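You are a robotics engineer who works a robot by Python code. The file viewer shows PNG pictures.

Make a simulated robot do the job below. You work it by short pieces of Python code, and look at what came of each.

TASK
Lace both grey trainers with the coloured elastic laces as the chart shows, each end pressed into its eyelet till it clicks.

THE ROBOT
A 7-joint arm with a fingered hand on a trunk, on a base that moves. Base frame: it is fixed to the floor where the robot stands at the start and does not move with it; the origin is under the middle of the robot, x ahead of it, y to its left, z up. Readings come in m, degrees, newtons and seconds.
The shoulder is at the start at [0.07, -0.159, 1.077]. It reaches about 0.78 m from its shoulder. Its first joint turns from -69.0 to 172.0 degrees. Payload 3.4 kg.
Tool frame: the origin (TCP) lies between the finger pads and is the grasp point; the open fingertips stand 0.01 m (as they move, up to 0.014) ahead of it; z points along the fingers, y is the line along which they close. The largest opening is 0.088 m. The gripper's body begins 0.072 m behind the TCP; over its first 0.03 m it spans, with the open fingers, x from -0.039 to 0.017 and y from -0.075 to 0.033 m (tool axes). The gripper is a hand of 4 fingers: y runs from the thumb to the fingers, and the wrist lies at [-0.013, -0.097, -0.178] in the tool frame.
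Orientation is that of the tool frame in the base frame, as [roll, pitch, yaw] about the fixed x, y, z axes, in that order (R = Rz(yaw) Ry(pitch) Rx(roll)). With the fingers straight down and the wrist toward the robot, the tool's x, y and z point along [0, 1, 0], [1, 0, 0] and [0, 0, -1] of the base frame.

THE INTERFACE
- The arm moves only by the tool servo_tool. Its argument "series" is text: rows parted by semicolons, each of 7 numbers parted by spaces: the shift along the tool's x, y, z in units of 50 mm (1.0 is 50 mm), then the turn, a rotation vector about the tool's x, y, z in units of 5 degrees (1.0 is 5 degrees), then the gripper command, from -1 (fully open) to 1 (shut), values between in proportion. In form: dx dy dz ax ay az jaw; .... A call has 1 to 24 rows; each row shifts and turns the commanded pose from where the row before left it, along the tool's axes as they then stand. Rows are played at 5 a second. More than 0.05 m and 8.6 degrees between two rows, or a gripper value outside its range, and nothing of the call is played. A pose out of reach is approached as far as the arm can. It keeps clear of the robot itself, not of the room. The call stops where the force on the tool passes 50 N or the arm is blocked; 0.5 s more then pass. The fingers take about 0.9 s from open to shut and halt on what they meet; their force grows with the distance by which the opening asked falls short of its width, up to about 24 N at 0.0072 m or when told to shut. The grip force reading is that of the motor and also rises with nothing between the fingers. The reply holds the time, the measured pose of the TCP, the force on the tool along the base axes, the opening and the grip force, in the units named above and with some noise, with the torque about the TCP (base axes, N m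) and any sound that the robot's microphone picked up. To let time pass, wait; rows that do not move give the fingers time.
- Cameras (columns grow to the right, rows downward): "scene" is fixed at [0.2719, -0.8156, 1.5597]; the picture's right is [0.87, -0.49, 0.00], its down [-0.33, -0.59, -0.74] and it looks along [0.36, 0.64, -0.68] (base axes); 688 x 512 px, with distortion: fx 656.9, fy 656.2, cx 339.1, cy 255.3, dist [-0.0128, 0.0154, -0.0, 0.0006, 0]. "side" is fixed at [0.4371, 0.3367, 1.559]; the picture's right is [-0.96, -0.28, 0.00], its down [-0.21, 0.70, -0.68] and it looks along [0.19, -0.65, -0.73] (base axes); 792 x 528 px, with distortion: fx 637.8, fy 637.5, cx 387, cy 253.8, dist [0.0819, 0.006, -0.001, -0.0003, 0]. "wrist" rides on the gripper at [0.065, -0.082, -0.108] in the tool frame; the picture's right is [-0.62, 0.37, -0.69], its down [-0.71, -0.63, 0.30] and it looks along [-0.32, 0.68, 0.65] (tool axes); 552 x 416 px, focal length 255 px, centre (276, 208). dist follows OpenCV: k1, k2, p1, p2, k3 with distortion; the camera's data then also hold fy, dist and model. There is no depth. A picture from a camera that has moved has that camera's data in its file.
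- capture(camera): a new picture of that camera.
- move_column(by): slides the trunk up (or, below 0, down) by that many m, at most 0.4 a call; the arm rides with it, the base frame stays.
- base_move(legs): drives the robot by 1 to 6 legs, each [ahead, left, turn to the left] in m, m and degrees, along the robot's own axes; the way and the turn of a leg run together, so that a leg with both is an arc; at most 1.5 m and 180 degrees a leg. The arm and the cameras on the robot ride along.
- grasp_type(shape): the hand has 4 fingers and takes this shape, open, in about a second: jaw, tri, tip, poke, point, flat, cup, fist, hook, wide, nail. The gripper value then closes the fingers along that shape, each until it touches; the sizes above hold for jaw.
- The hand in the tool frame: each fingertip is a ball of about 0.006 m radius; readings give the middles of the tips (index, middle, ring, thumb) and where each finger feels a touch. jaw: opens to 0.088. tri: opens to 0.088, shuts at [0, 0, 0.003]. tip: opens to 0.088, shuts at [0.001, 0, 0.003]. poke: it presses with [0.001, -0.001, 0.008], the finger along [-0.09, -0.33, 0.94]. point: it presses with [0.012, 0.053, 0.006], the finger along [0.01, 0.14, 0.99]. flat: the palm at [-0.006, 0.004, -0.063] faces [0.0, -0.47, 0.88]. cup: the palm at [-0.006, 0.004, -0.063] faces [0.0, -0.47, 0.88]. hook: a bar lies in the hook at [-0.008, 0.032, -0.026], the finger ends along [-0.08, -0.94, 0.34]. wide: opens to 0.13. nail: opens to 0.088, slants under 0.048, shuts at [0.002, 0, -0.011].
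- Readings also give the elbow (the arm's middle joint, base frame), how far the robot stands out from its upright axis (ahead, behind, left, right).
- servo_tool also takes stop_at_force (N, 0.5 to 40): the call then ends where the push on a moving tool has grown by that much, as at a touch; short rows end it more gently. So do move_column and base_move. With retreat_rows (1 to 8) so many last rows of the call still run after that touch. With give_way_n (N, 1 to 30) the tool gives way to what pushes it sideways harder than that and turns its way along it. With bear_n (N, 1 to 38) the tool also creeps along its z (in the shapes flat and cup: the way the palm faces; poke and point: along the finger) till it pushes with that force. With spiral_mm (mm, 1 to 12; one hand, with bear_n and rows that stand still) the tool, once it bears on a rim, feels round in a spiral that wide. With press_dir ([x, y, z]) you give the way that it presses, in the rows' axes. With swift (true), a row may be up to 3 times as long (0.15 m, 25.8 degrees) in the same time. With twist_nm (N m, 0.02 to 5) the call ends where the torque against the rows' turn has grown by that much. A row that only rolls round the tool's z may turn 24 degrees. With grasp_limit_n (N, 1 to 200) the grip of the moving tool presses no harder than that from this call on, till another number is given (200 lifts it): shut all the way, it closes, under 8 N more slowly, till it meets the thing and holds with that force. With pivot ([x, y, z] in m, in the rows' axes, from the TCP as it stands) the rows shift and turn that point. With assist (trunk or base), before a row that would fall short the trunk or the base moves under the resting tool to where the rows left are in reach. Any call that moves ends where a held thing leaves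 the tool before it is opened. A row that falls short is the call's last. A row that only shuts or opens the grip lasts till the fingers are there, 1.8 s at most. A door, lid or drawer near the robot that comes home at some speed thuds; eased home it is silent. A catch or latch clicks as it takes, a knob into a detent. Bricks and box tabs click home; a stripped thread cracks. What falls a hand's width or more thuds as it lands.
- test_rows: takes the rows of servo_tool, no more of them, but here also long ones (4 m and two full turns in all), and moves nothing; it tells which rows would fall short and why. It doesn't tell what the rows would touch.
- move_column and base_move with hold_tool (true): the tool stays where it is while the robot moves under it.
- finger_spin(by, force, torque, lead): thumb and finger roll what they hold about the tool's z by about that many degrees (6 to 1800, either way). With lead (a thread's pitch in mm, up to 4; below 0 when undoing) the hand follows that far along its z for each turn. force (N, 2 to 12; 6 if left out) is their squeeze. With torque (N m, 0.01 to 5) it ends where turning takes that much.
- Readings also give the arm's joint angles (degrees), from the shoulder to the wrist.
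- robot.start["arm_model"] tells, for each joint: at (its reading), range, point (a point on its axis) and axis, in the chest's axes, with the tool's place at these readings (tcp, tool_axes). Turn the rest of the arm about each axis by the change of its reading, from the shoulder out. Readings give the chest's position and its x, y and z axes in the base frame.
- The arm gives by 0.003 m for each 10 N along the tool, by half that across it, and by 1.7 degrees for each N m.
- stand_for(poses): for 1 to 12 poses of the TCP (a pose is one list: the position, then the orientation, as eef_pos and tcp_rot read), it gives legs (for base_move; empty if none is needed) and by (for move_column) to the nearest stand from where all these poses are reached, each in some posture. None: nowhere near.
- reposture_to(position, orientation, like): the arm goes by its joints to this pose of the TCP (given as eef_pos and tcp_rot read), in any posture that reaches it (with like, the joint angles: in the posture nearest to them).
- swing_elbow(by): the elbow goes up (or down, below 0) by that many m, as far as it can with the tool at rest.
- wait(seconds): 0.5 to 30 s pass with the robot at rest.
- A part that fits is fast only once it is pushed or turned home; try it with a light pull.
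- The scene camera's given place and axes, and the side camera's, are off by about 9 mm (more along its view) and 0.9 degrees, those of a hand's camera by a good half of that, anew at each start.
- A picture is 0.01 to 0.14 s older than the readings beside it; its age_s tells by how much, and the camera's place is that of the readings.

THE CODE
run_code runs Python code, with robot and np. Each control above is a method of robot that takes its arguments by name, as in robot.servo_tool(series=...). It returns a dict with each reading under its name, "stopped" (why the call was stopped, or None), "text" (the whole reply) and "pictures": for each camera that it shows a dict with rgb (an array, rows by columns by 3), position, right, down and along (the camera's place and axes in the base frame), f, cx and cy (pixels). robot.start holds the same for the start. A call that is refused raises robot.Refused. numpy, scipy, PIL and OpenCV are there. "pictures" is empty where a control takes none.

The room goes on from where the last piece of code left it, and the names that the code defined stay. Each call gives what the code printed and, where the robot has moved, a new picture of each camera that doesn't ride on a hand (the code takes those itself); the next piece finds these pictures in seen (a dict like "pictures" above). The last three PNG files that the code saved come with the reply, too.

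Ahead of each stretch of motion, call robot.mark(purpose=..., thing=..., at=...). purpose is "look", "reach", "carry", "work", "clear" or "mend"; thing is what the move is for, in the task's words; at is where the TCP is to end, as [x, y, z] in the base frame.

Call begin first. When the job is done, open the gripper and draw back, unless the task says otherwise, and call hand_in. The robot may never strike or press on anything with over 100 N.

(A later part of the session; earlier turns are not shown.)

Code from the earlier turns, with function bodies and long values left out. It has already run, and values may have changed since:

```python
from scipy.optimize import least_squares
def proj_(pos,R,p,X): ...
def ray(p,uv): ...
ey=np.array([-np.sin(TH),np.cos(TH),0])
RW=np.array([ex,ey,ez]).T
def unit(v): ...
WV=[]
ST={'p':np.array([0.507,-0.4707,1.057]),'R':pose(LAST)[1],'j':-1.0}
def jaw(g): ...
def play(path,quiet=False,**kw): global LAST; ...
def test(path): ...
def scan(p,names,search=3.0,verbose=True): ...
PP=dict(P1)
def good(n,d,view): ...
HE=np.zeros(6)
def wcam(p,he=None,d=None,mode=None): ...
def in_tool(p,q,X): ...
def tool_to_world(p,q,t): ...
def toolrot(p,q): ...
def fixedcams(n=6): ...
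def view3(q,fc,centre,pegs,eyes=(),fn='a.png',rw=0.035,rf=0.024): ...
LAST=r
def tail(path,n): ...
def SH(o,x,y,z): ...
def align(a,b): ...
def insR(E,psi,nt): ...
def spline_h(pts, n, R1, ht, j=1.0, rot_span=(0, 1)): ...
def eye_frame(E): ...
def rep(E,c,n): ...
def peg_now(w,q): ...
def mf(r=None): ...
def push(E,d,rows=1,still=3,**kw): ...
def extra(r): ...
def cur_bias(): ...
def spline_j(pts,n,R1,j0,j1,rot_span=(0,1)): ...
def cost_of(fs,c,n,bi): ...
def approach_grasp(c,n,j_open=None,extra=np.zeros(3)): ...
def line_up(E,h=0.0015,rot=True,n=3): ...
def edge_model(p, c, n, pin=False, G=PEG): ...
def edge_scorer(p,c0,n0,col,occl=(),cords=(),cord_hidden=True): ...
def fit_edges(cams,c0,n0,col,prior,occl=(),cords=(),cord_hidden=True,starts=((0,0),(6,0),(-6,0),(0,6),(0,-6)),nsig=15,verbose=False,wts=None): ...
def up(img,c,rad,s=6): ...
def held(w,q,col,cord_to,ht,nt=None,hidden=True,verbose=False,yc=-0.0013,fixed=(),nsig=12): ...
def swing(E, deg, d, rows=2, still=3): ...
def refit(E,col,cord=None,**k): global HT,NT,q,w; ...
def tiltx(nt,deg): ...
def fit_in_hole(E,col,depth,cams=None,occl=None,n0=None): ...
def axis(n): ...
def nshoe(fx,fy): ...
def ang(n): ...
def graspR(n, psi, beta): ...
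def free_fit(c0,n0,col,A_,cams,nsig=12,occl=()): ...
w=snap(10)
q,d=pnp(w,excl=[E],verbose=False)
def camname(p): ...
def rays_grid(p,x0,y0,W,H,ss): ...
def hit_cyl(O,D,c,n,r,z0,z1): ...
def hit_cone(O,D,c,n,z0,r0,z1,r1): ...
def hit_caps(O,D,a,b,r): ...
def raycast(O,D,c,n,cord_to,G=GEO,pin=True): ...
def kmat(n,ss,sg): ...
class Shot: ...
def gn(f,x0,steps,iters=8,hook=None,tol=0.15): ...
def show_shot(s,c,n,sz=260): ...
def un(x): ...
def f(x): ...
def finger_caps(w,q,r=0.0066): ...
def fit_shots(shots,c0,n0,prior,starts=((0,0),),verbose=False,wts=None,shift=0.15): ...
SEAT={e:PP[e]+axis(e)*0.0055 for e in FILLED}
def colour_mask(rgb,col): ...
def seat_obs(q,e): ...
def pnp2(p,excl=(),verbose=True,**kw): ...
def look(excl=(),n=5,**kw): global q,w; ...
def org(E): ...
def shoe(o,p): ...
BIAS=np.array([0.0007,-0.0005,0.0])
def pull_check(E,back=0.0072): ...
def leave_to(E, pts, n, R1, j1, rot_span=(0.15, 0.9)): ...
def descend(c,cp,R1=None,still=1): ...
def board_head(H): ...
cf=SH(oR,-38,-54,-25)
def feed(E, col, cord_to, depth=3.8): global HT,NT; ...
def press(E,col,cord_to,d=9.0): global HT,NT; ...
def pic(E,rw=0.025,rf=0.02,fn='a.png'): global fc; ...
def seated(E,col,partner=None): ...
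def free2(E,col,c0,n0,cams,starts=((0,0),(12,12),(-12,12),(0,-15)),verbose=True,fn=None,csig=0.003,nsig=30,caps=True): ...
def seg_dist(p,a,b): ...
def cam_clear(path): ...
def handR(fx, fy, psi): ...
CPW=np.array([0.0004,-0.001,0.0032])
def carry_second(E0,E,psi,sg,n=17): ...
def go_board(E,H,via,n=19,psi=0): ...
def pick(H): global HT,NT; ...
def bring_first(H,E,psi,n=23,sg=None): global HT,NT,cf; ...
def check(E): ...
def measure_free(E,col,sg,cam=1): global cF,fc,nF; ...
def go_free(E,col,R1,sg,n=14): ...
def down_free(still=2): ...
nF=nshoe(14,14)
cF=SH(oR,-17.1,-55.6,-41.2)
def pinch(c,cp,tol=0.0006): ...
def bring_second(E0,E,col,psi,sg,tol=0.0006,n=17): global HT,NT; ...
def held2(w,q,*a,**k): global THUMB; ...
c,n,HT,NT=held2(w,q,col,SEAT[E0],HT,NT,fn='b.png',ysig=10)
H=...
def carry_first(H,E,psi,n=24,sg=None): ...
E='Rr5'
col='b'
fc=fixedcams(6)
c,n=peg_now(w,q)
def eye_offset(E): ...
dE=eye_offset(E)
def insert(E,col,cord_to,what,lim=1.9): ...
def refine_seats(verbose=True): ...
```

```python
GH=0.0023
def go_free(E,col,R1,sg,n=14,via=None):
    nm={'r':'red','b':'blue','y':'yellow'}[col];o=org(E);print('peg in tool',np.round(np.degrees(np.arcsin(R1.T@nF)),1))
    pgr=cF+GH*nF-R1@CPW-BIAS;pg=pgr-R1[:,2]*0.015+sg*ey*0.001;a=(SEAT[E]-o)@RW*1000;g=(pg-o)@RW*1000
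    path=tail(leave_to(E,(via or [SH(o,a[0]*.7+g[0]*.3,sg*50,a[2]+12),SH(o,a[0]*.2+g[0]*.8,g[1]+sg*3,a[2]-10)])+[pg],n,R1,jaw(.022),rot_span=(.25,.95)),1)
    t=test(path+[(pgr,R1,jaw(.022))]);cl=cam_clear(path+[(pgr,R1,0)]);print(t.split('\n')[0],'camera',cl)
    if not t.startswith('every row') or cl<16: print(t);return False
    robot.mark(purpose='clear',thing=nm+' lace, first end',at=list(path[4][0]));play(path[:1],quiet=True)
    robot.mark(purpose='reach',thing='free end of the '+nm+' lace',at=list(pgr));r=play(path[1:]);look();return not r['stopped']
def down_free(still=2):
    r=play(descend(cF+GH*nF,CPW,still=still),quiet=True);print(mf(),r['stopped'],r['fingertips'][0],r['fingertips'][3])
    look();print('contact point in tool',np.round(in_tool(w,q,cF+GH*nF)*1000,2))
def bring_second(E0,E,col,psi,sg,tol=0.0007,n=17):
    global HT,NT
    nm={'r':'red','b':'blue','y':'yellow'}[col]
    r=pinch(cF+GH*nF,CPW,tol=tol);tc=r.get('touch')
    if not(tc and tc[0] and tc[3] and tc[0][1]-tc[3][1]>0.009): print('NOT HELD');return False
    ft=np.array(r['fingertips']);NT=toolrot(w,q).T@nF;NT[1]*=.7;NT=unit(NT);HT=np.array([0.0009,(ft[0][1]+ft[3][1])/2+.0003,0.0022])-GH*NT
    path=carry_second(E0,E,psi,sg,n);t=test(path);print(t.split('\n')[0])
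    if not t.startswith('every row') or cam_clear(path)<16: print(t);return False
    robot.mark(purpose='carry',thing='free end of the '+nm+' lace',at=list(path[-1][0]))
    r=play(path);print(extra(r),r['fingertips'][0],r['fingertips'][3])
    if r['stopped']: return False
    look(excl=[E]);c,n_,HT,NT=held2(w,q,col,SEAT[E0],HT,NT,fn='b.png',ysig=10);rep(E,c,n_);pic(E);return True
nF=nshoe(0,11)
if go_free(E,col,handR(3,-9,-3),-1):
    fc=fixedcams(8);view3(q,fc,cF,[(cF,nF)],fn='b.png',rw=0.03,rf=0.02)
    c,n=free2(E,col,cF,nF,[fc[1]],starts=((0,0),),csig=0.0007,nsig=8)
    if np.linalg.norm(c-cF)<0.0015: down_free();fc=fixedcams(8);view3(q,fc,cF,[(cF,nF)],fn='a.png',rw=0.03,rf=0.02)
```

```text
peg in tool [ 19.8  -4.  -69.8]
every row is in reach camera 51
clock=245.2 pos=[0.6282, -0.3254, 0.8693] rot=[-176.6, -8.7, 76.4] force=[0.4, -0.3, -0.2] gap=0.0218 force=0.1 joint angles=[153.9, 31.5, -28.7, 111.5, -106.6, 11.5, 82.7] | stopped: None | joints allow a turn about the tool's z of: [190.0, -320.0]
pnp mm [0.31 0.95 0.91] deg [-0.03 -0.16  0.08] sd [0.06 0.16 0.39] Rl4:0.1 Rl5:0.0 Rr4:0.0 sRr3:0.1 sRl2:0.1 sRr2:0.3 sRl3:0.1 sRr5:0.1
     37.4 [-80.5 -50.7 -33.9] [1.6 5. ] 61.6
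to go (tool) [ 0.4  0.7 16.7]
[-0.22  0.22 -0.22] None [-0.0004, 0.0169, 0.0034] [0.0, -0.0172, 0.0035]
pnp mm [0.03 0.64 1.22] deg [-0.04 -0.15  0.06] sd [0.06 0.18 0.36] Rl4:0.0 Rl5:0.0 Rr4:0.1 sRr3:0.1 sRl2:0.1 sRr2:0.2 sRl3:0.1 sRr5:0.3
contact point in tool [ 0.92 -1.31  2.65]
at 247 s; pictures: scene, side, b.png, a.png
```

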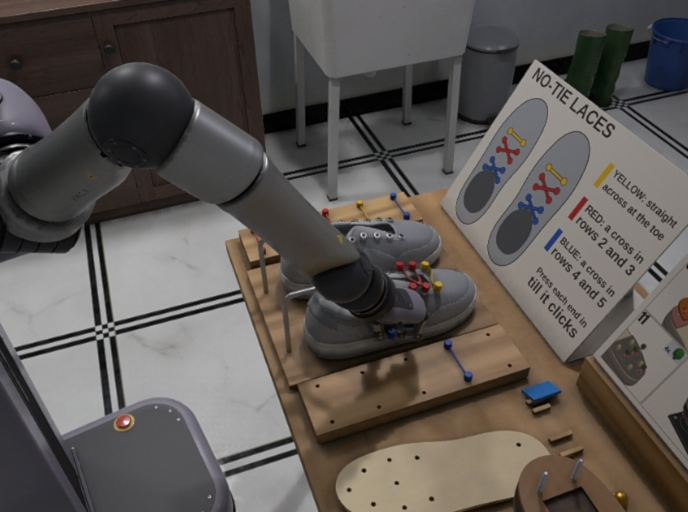

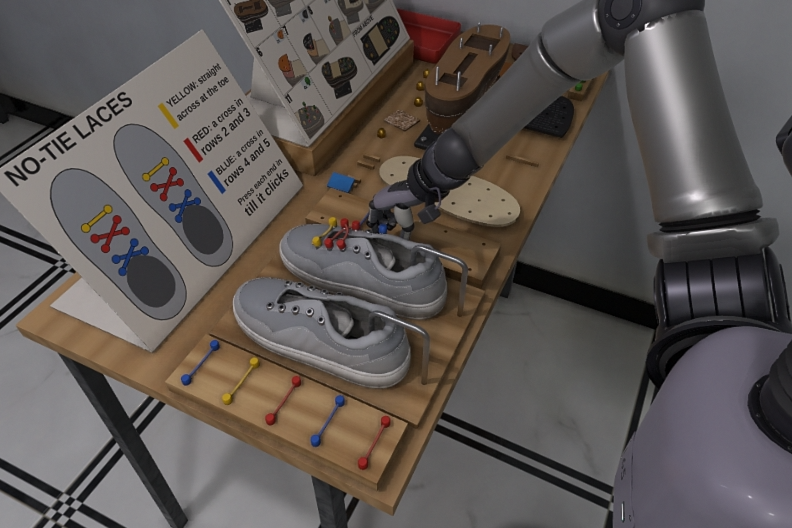

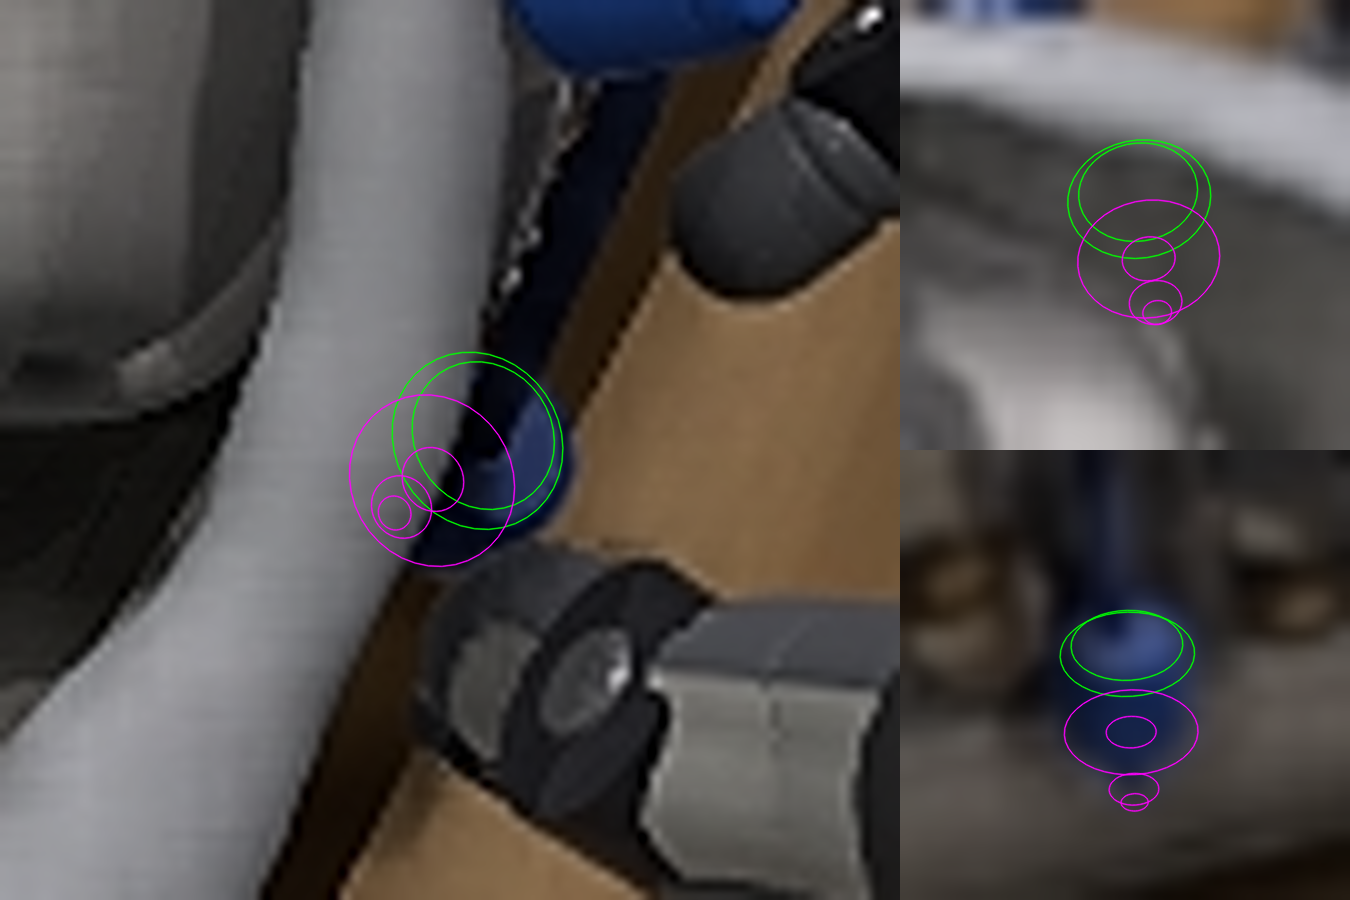

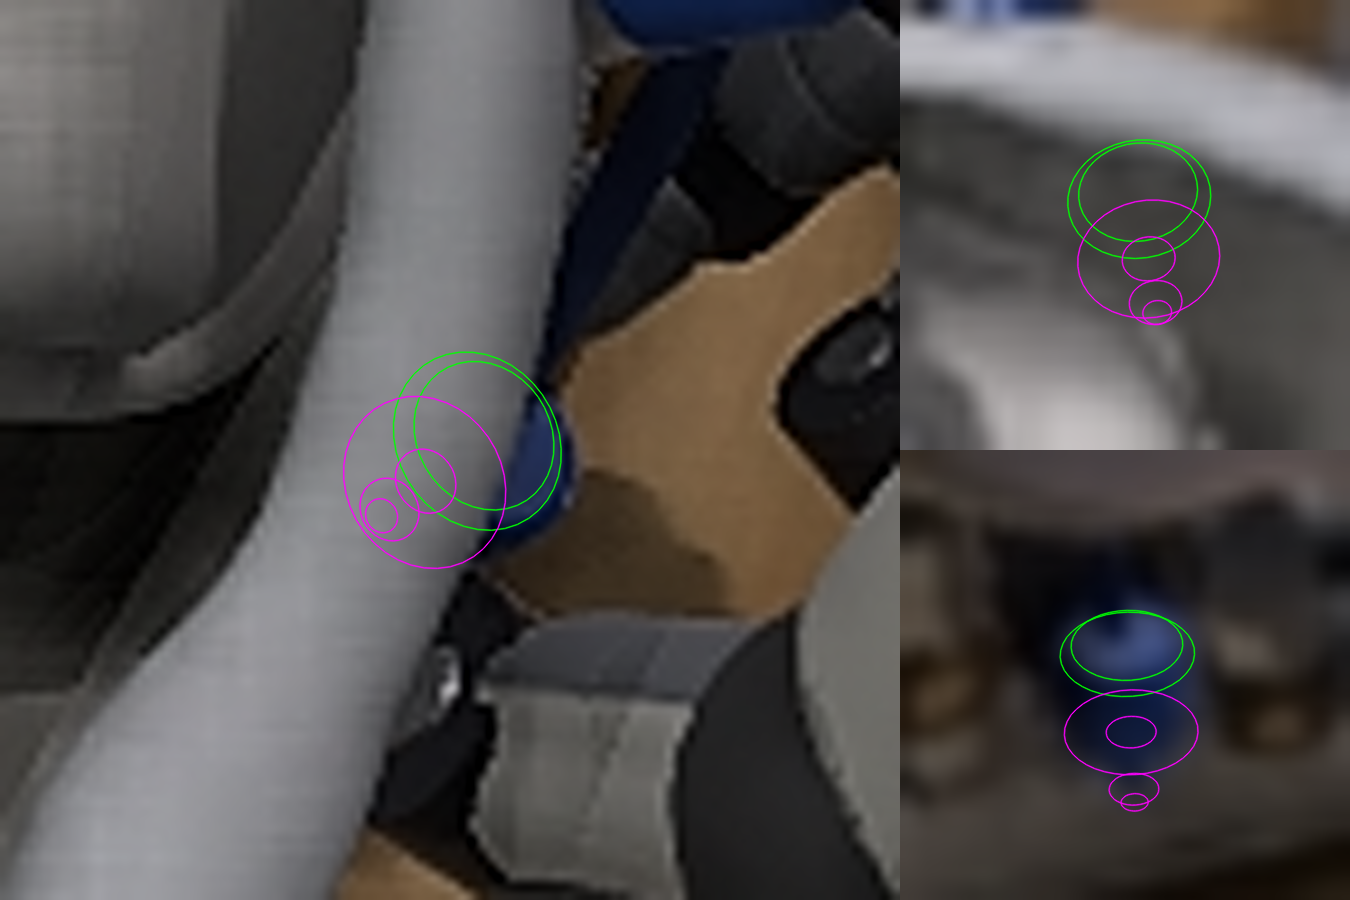

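```python
E0,E='Rr5','Rl4'
ok=bring_second(E0,E,col,-42,-1,tol=0.001)
```

```text
centring by [ 0. -0. -0.]
pinch 0.0078 9.4 None [] [0.0006, 0.0098, 0.0025] [0.0002, -0.008, 0.0016] [[-0.0006, 0.0069, 0.003], None, None, [-0.0005, -0.0054, 0.0027]]
cord [61, 58, 52, 46, 39, 32, 28, 26, 27, 29, 34, 42, 49, 54, 57, 58, 59, 59] camera 51
every row is in reach
clock=252.4 pos=[0.6572, -0.246, 0.9213] rot=[170.7, -1.7, 39.7] force=[0.7, -0.1, -0.1] gap=0.0079 force=9.1 joint angles=[154.4, 22.9, 1.2, 124.0, -111.0, -46.5, 133.0] | stopped: None | touch: [[0.0006, 0.0064, 0.0032], -, -, [0.0003, -0.005, 0.0018]] / joints allow a turn about the tool's z of: [170.0, -250.0]
[] [0.0006, 0.0098, 0.0025] [0.0002, -0.008, 0.0016]
pnp mm [ 1.25 -0.51  0.99] deg [-0.08 -0.04 -0.09] sd [0.05 0.1  0.22] Lr1:0.0 Lr2:0.1 Lr3:0.1 Lr4:0.0 Lr5:0.1 Rl5:0.1 sRl1:0.1 sRr1:0.1 sRl2:0.1 sRl3:0.3
     77.5 [-0.6   1.11  3.2 ] [18.5 -6.4]
     77.5 [-0.63  1.16  3.19] [18.7 -6.9]
     77.9 [-0.5   0.95  3.02] [18.6 -5.7]
Rl4 tip (eyelet axes) [-1.12 -1.43  7.88] tilt [-3.4  1.7] centre [-1.9 -1.  20.9]
at 252 s; pictures: scene, side, b.png, a.png
```

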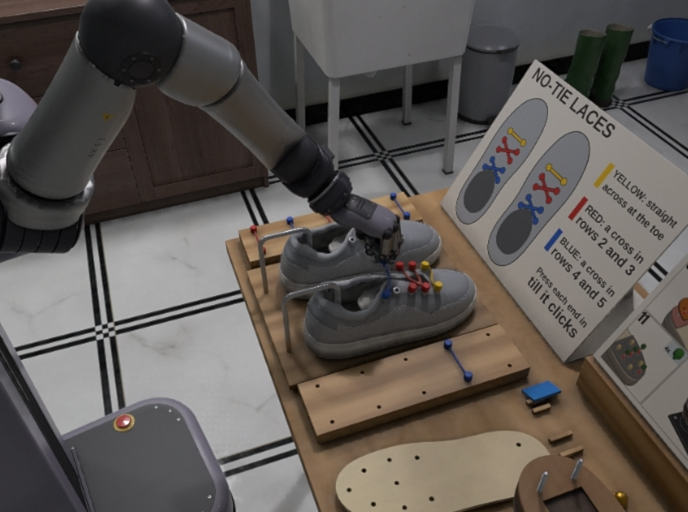

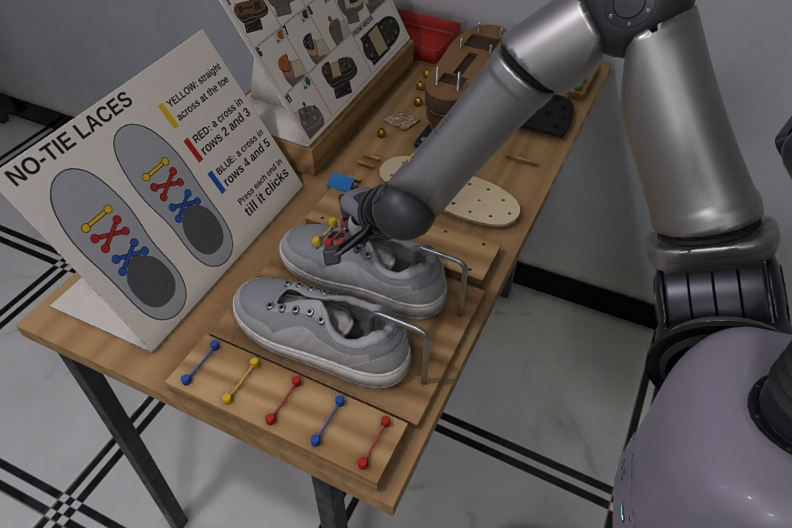

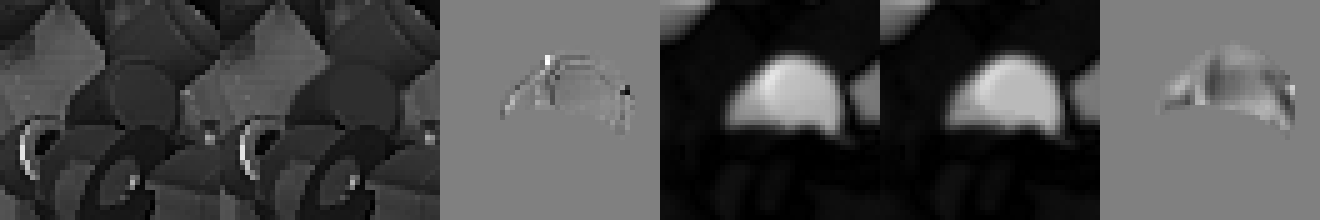

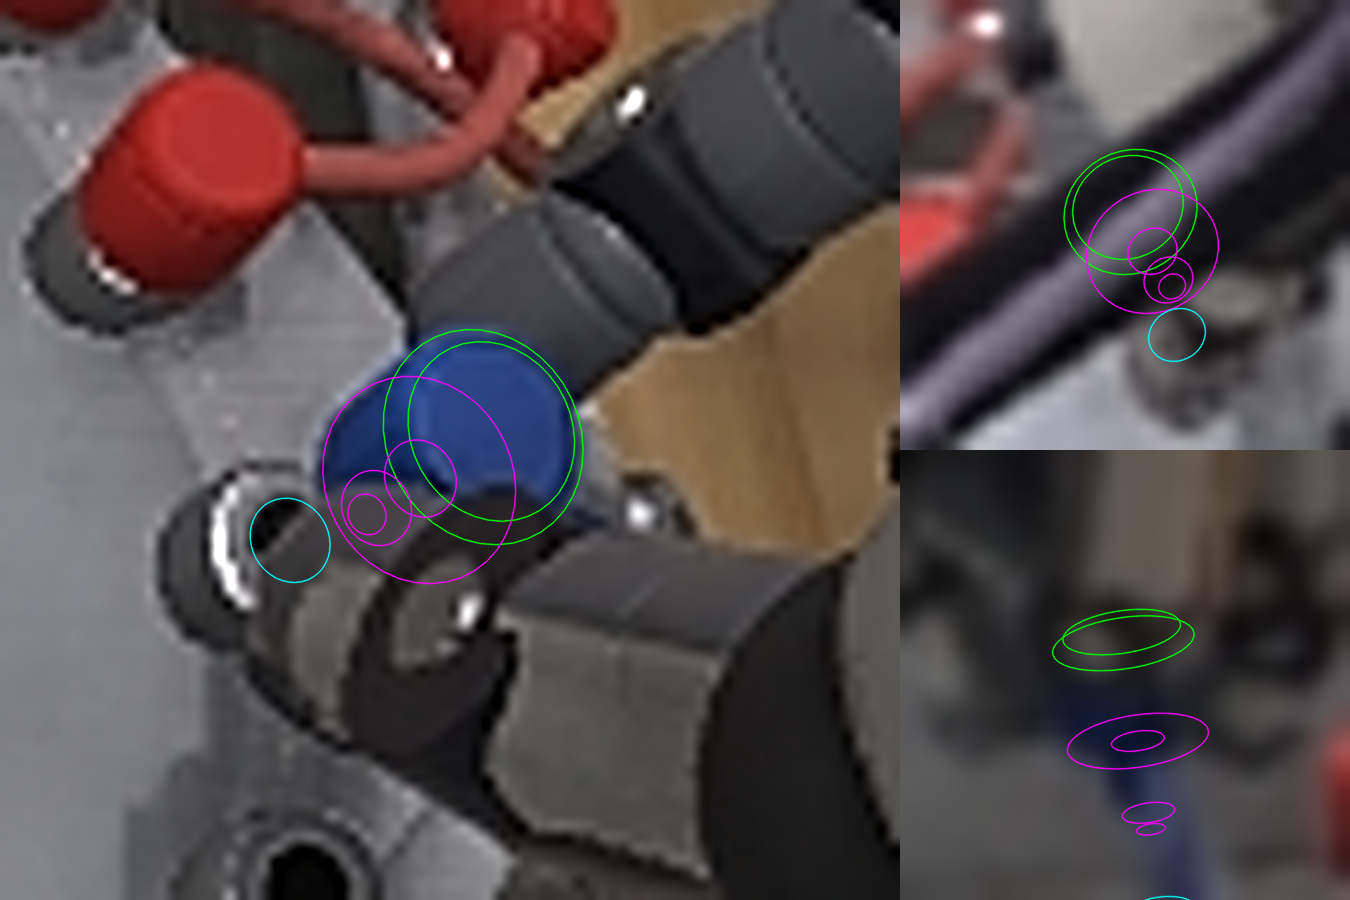

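```python
ok=insert(E,col,SEAT[E0],'free end of the blue lace, into the left eyelet of row 4');print(ok);pic(E)
```

```text
Rl4 tip (eyelet axes) [0.71 0.42 2.03] tilt [-0.3  0.1] centre [ 0.6  0.4 15. ]
F [ 1.07 -0.61  2.16] 8.6 0.0079 None [] [0.0006, 0.0098, 0.0025] [0.0002, -0.008, 0.0016]
     85.4 [-0.42  1.12  2.59] [17.8 -5.9]
Rl4 tip (eyelet axes) [-1.15 -0.36 -2.15] tilt [-0.5 -0.8] centre [-1.3 -0.5 10.8]
offset from the pinch line -0.62
push [ 0.63  0.27 -9.8 ] F [ 1.4  -2.39 10.97] grip 8.8 0.0084 None ['touch: [[-0.0011, 0.0075, 0.0048], -, -, [0.0004, -0.005, 0.0026]]']
[0.0006, 0.0098, 0.0025] [0.0002, -0.008, 0.0016]
     86.6 [-0.27  1.07  1.89] [19.6 -4.3]
Rl4 tip (eyelet axes) [ 0.05 -0.39 -6.44] tilt [ 1.4 -0.4] centre [ 0.4 -0.5  6.6]
False
at 256 s; pictures: scene, side, a.png
```

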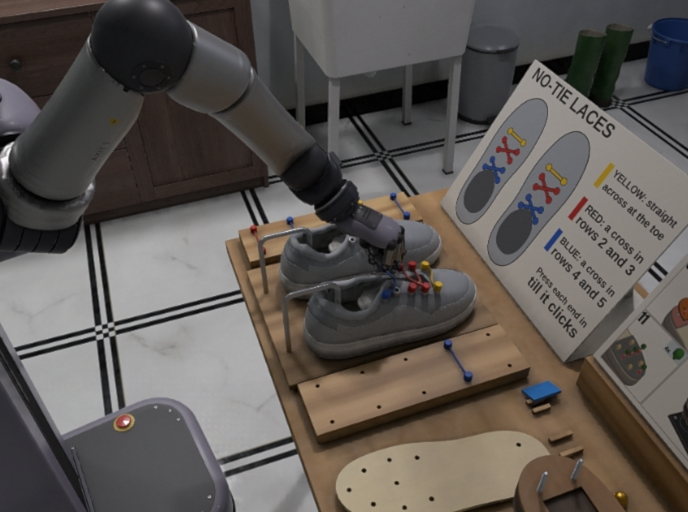

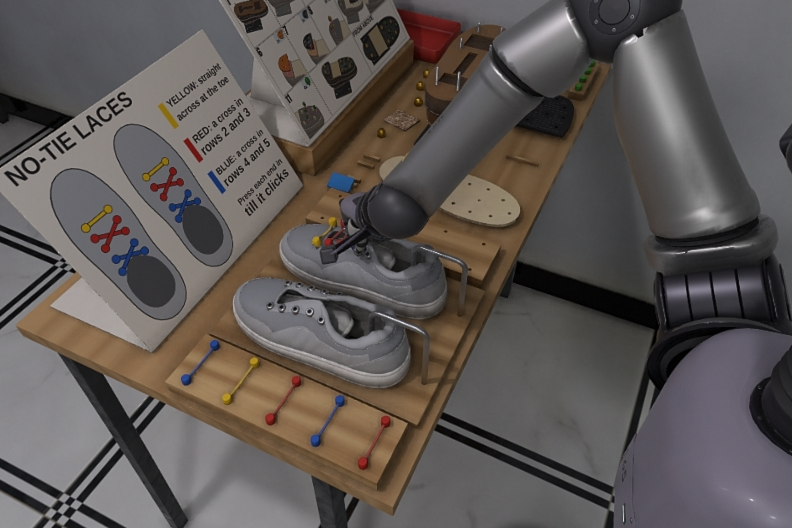

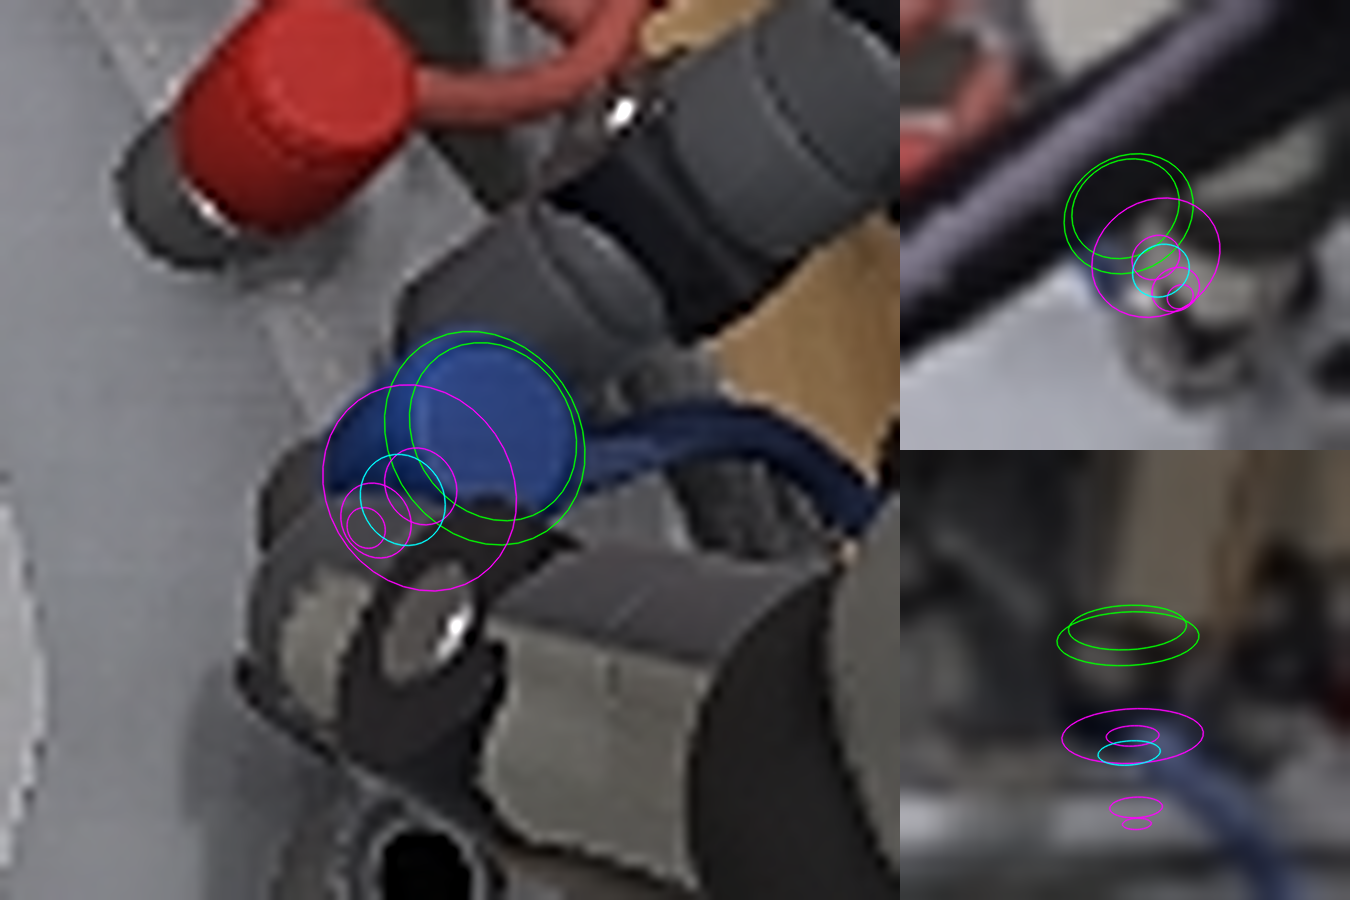

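```python
a=axis(E);p=ST['p'].copy();R=ST['R'];jo=jaw(.018)
robot.mark(purpose='work',thing='blue lace end in the left eyelet of row 4, pressed from the top',at=list(p+a*0.011))
path=[(p+a*.0045,R,1.0),(p+a*.0085,R,1.0),(p+a*.0085,R,jo),(p+a*.014,R,jo),(p+a*.020,R,jo),(p+a*.022,R,jo),(p+a*.022,R,1.0)]
r=play(path);print(r['fingertips'],extra(r))
look(excl=[E]);ft=np.array(r['fingertips']);mid=tool_to_world(w,q,(ft[0]+ft[3])/2);print('tips over the eyelet',np.round((mid-PP[E])@eye_frame(E)*1000,1))
fc=fixedcams(6);view3(q,fc,PP[E]+a*.0066,[(PP[E]+a*.0066,a)],fn='a.png',rw=0.025,rf=0.02)
```

```text
clock=259.4 pos=[0.6617, -0.2453, 0.9225] rot=[173.8, -1.1, 38.1] force=[-0.1, 0.2, 0.3] gap=0.0 force=9.0 joint angles=[154.1, 22.8, 1.5, 121.0, -103.5, -44.8, 126.7] | stopped: None | joints allow a turn about the tool's z of: [170.0, -260.0]
[[0.0039, 0.0023, 0.0032], [-0.0077, -0.0036, -0.0424], [-0.0203, -0.0065, -0.0487], [0.0, -0.0055, 0.0023]] []
pnp mm [-0.21 -0.41 -0.06] deg [-0.01 -0.    0.08] sd [0.05 0.09 0.21] Lr1:0.0 Lr2:0.1 Lr3:0.1 Lr4:0.1 Lr5:0.1 Rl5:0.0 sRl1:0.0 sRr1:0.1 sRl2:0.1 sRr2:0.1 sRl3:0.3
tips over the eyelet [ 0.3  3.6 23.1]
at 259 s; pictures: scene, side, a.png
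```

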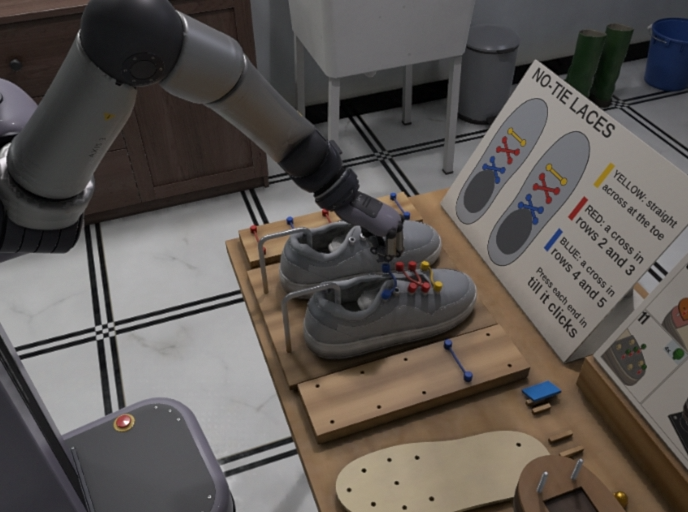

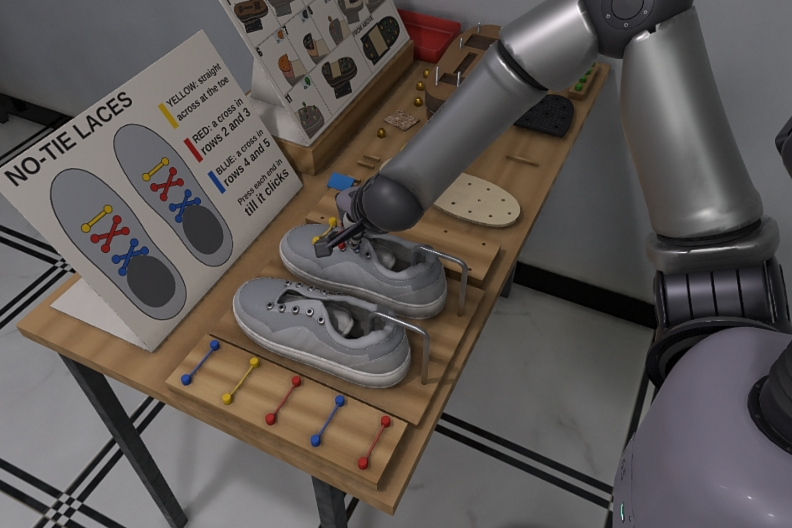

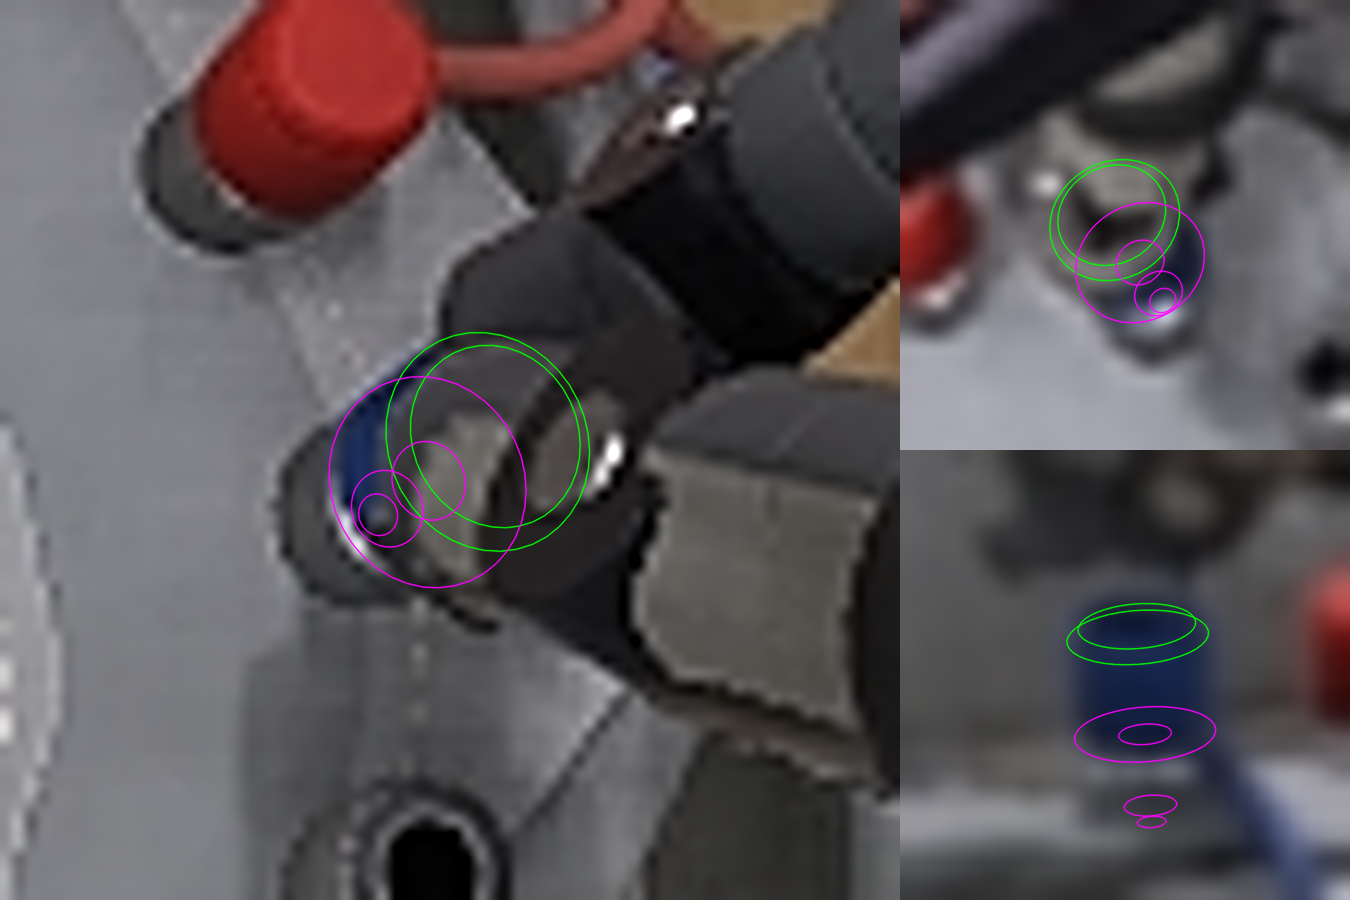

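```python
def tips_over(E):
    ft=np.array(LAST['fingertips']);mid=tool_to_world(w,q,(ft[0]+ft[3])/2);return (mid-PP[E])@eye_frame(E)*1000
def top_press(E,goal=8.0):
    t=tips_over(E);p=ST['p'].copy();F_=eye_frame(E);dz=goal-t[2]
    path=[(p+F_@np.array([-t[0]*s,-t[1]*s,dz*u])/1000,ST['R'],1.0) for s,u in ((.8,.12),(1,.3),(1,.55),(1,.78),(1,.93),(1,1))]
    r=play(tail(path,2),quiet=True);print('top press',np.round(mf()@F_,2),r['stopped'],extra(r),r['fingertips'][0],r['fingertips'][3],r.get('touch'))
    look(excl=[E],verbose=False);print('tips',np.round(tips_over(E),1));return any('snap' in l for l in extra(r))
ok=top_press(E,8.5);print(ok)
fc=fixedcams(6);view3(q,fc,PP[E]+a*.0054,[(PP[E]+a*.0054,a)],fn='a.png',rw=0.025,rf=0.02)
```

```text
top press [ 0.32 -0.07 17.44] None ['heard: snap'] [0.0025, 0.0005, 0.0022] [-0.0035, 0.002, 0.0005] [None, None, None, [-0.0029, 0.0, 0.0042]]
tips [-0.7 -3.2 17.5]
True
at 262 s; pictures: scene, side, a.png
```

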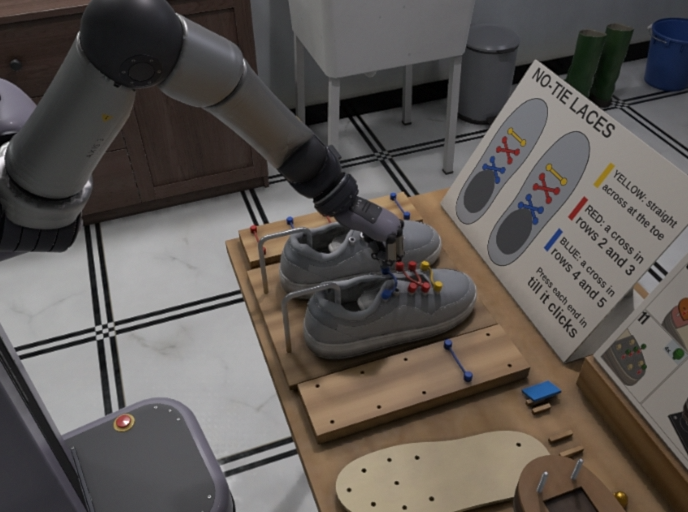

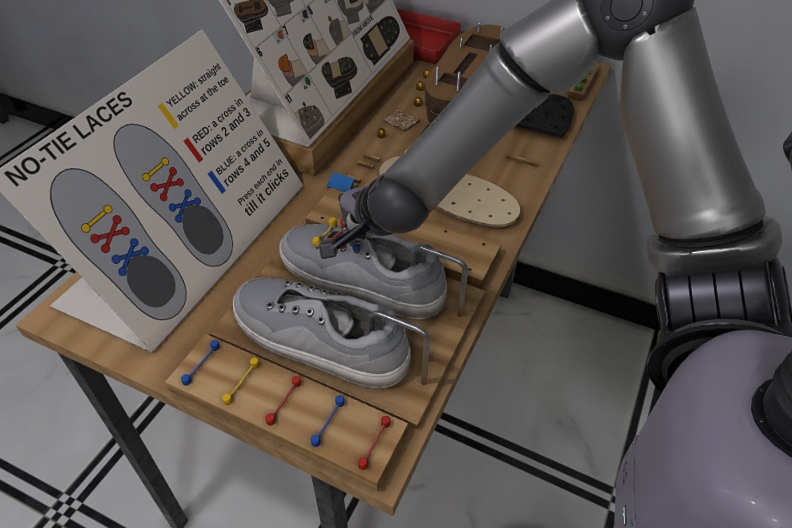

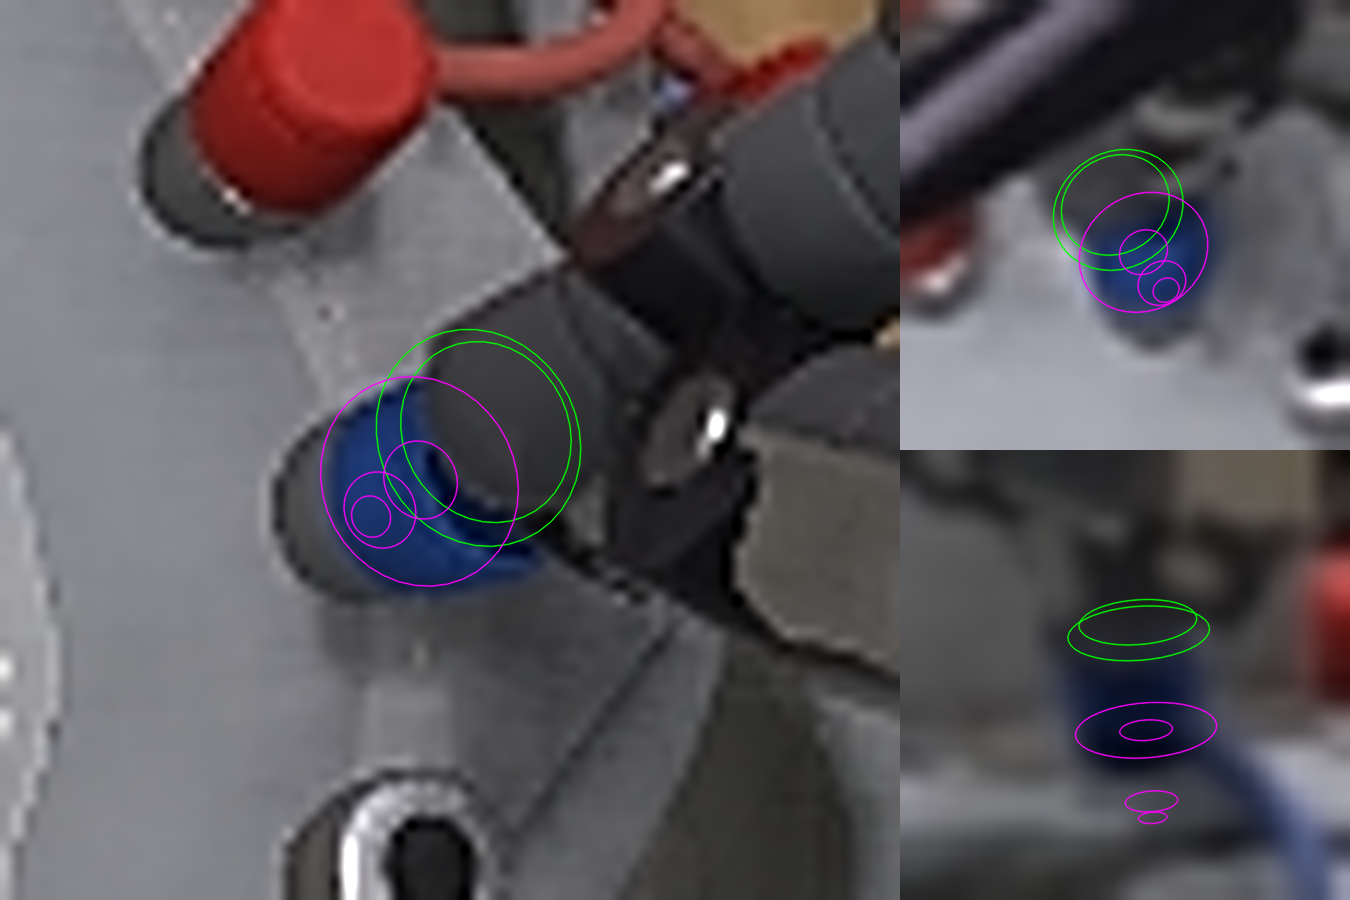

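```python
seated(E,col,E0)
E2='Rl3';a=axis(E);a2=axis(E2);p=ST['p'].copy();R=ST['R'];R1=align(a,a2)@R;tm=np.array([0.001,-0.001,0.003])
p2=PP[E2]+a2*0.0235-R1@tm-BIAS
path=tail(spline_j([p,p+a*0.008,p+a*0.0155,(p+a*0.0155)*.4+.6*(p2+a2*0.003),p2],7,R1,jaw(.0035),jaw(.0035),rot_span=(.4,1)),1)
path[0]=(path[0][0],path[0][1],1.0);path[1]=(path[1][0],path[1][1],1.0);path[2]=(path[2][0],path[2][1],1.0)
robot.mark(purpose='work',thing='red lace end in the left eyelet of row 3, pressed fully home',at=list(p2-a2*0.005))
r=play(path);print(r['fingertips']);look(excl=[E2]);print(np.round(tips_over(E2),1))
def top_press(E,goal=13.0):
    t=tips_over(E);p=ST['p'].copy();F_=eye_frame(E);dz=goal-t[2]
    path=[(p+F_@np.array([-t[0]*s,-t[1]*s,dz*u])/1000,ST['R'],ST['j']) for s,u in ((.8,.15),(1,.4),(1,.7),(1,.9),(1,1))]
    r=play(tail(path,2),quiet=True);print('top press',np.round(mf()@F_,2),r['stopped'],extra(r),r['fingertips'][0],r['fingertips'][3],r.get('touch'))
    look(excl=[E],verbose=False);print('tips',np.round(tips_over(E),1));return any('snap' in l for l in extra(r))
ft=np.array(r['fingertips'])
if ft[0][1]-ft[3][1]>0.006: print(top_press(E2,12.0))
fc=fixedcams(6);view3(q,fc,PP[E2]+a2*.0054,[(PP[E2]+a2*.0054,a2),(PP[E]+a*.0054,a)],fn='a.png',rw=0.03,rf=0.025)
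```

```text
clock=263.5 pos=[0.6817, -0.2527, 0.9196] rot=[178.9, -3.0, 36.9] force=[0.1, -0.1, 0.2] gap=0.0048 force=0.1 joint angles=[151.6, 25.6, 1.9, 113.3, -94.8, -41.6, 116.7] | stopped: None | joints allow a turn about the tool's z of: [150.0, -280.0]
[[0.0013, 0.0065, 0.0036], [-0.0075, -0.0033, -0.0395], [-0.0219, -0.0047, -0.0462], [0.0012, -0.0079, 0.002]]
pnp mm [ 0.81 -0.07  0.09] deg [-0.11 -0.02  0.01] sd [0.05 0.09 0.16] Lr1:0.0 Lr2:0.0 Lr3:0.1 Lr4:0.0 Lr5:0.1 Rl5:0.1 sRl1:0.2 sRr1:0.1 sRl2:0.2 sRr5:0.1 sRl4:0.4
[-0.9 -0.4 23.8]
top press [ 0.15 -0.9   5.82] None [] [0.0015, 0.008, 0.0038] [0.0002, -0.0094, 0.0017] [[-0.0003, 0.0055, 0.0069], None, None, [-0.0009, -0.006, 0.0062]]
tips [-0.1 -0.3 15.1]
False
at 265 s; pictures: scene, side, a.png
```

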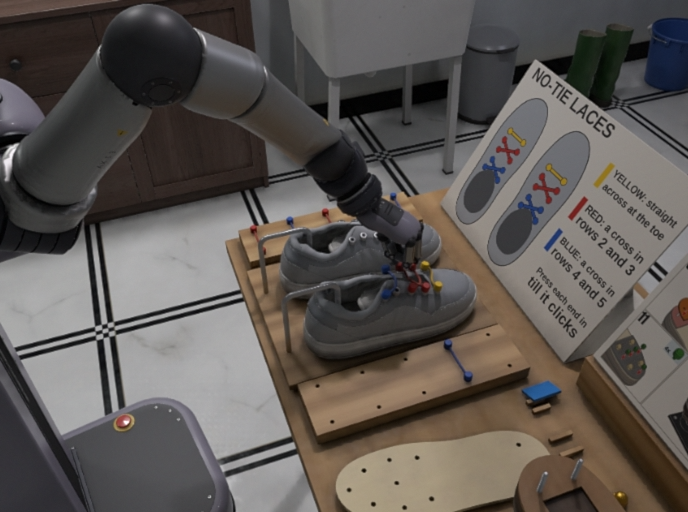

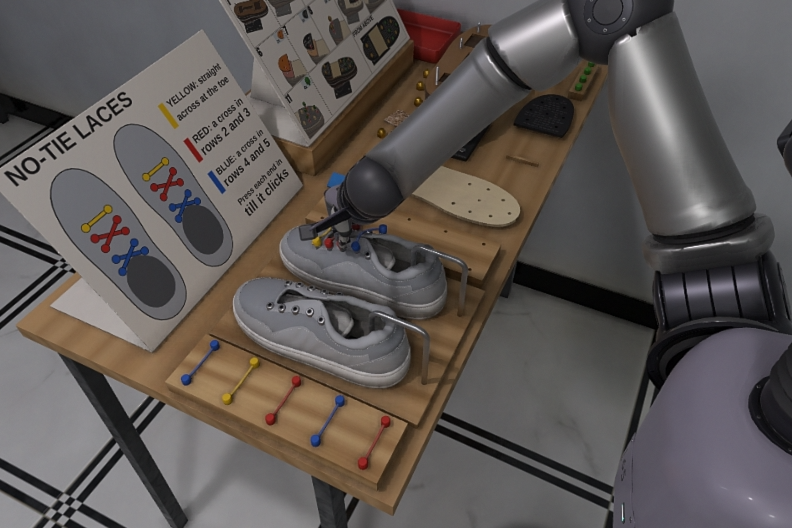

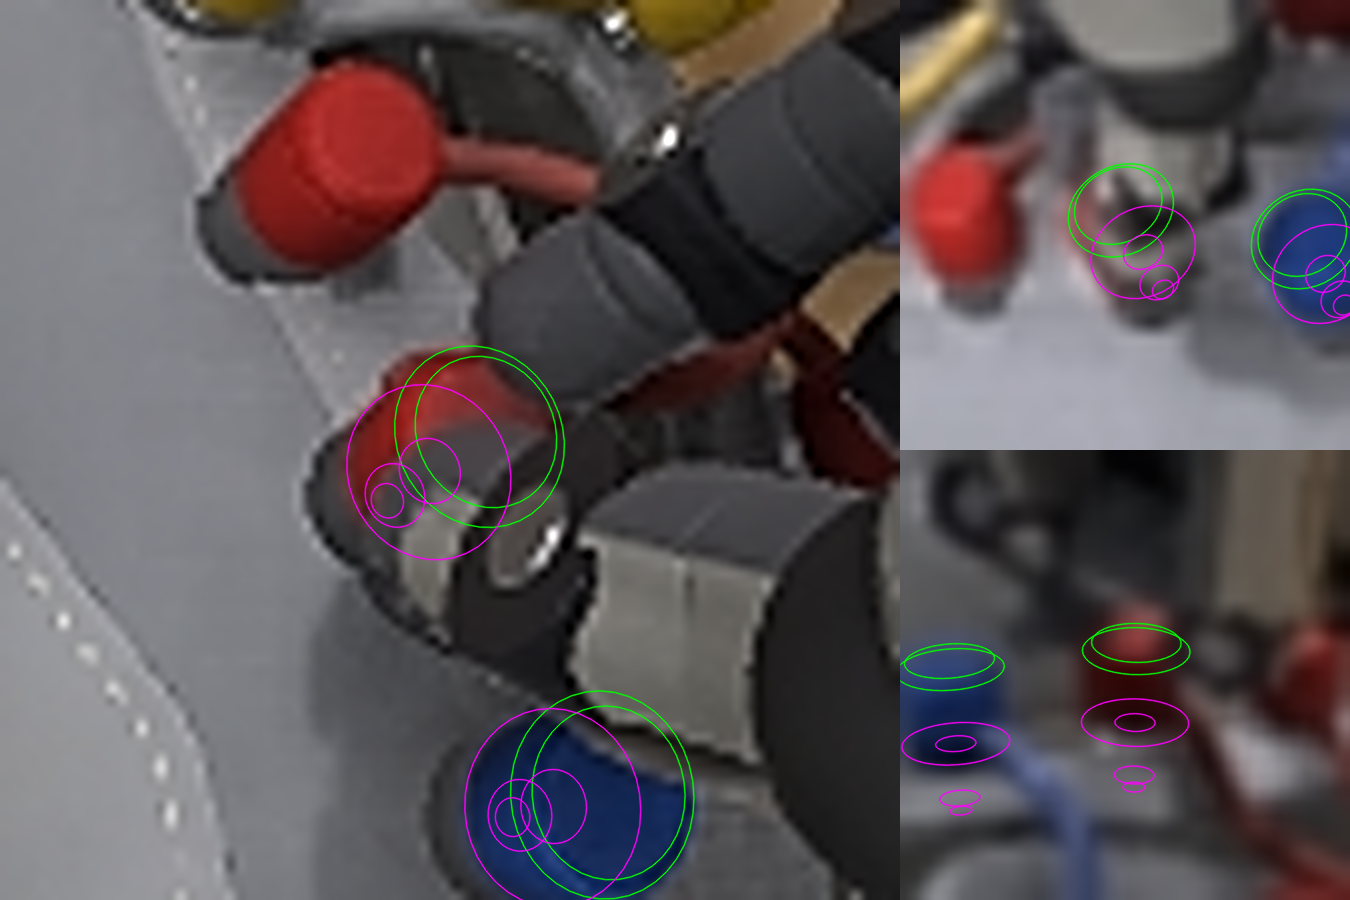

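```python
r=push(E2,[0,0,-3.2],rows=2,still=2);print(r['fingertips'][0],r['fingertips'][3]);look(excl=[E2],verbose=False);print(np.round(tips_over(E2),1))
fc=fixedcams(6);view3(q,fc,PP[E2]+a2*.0054,[(PP[E2]+a2*.0054,a2)],fn='a.png',rw=0.03,rf=0.025)
```

```text
push [ 0.   0.  -3.2] F [-1.12 -0.24  7.28] grip 0.1 0.0045 None ['touch: [[0.0004, 0.0044, 0.0054], -, -, [0.0002, -0.0074, 0.0055]]']
[0.001, 0.0094, 0.004] [0.0011, -0.01, 0.0025]
[-0.   0.5 12.2]
at 267 s; pictures: scene, side, a.png
```

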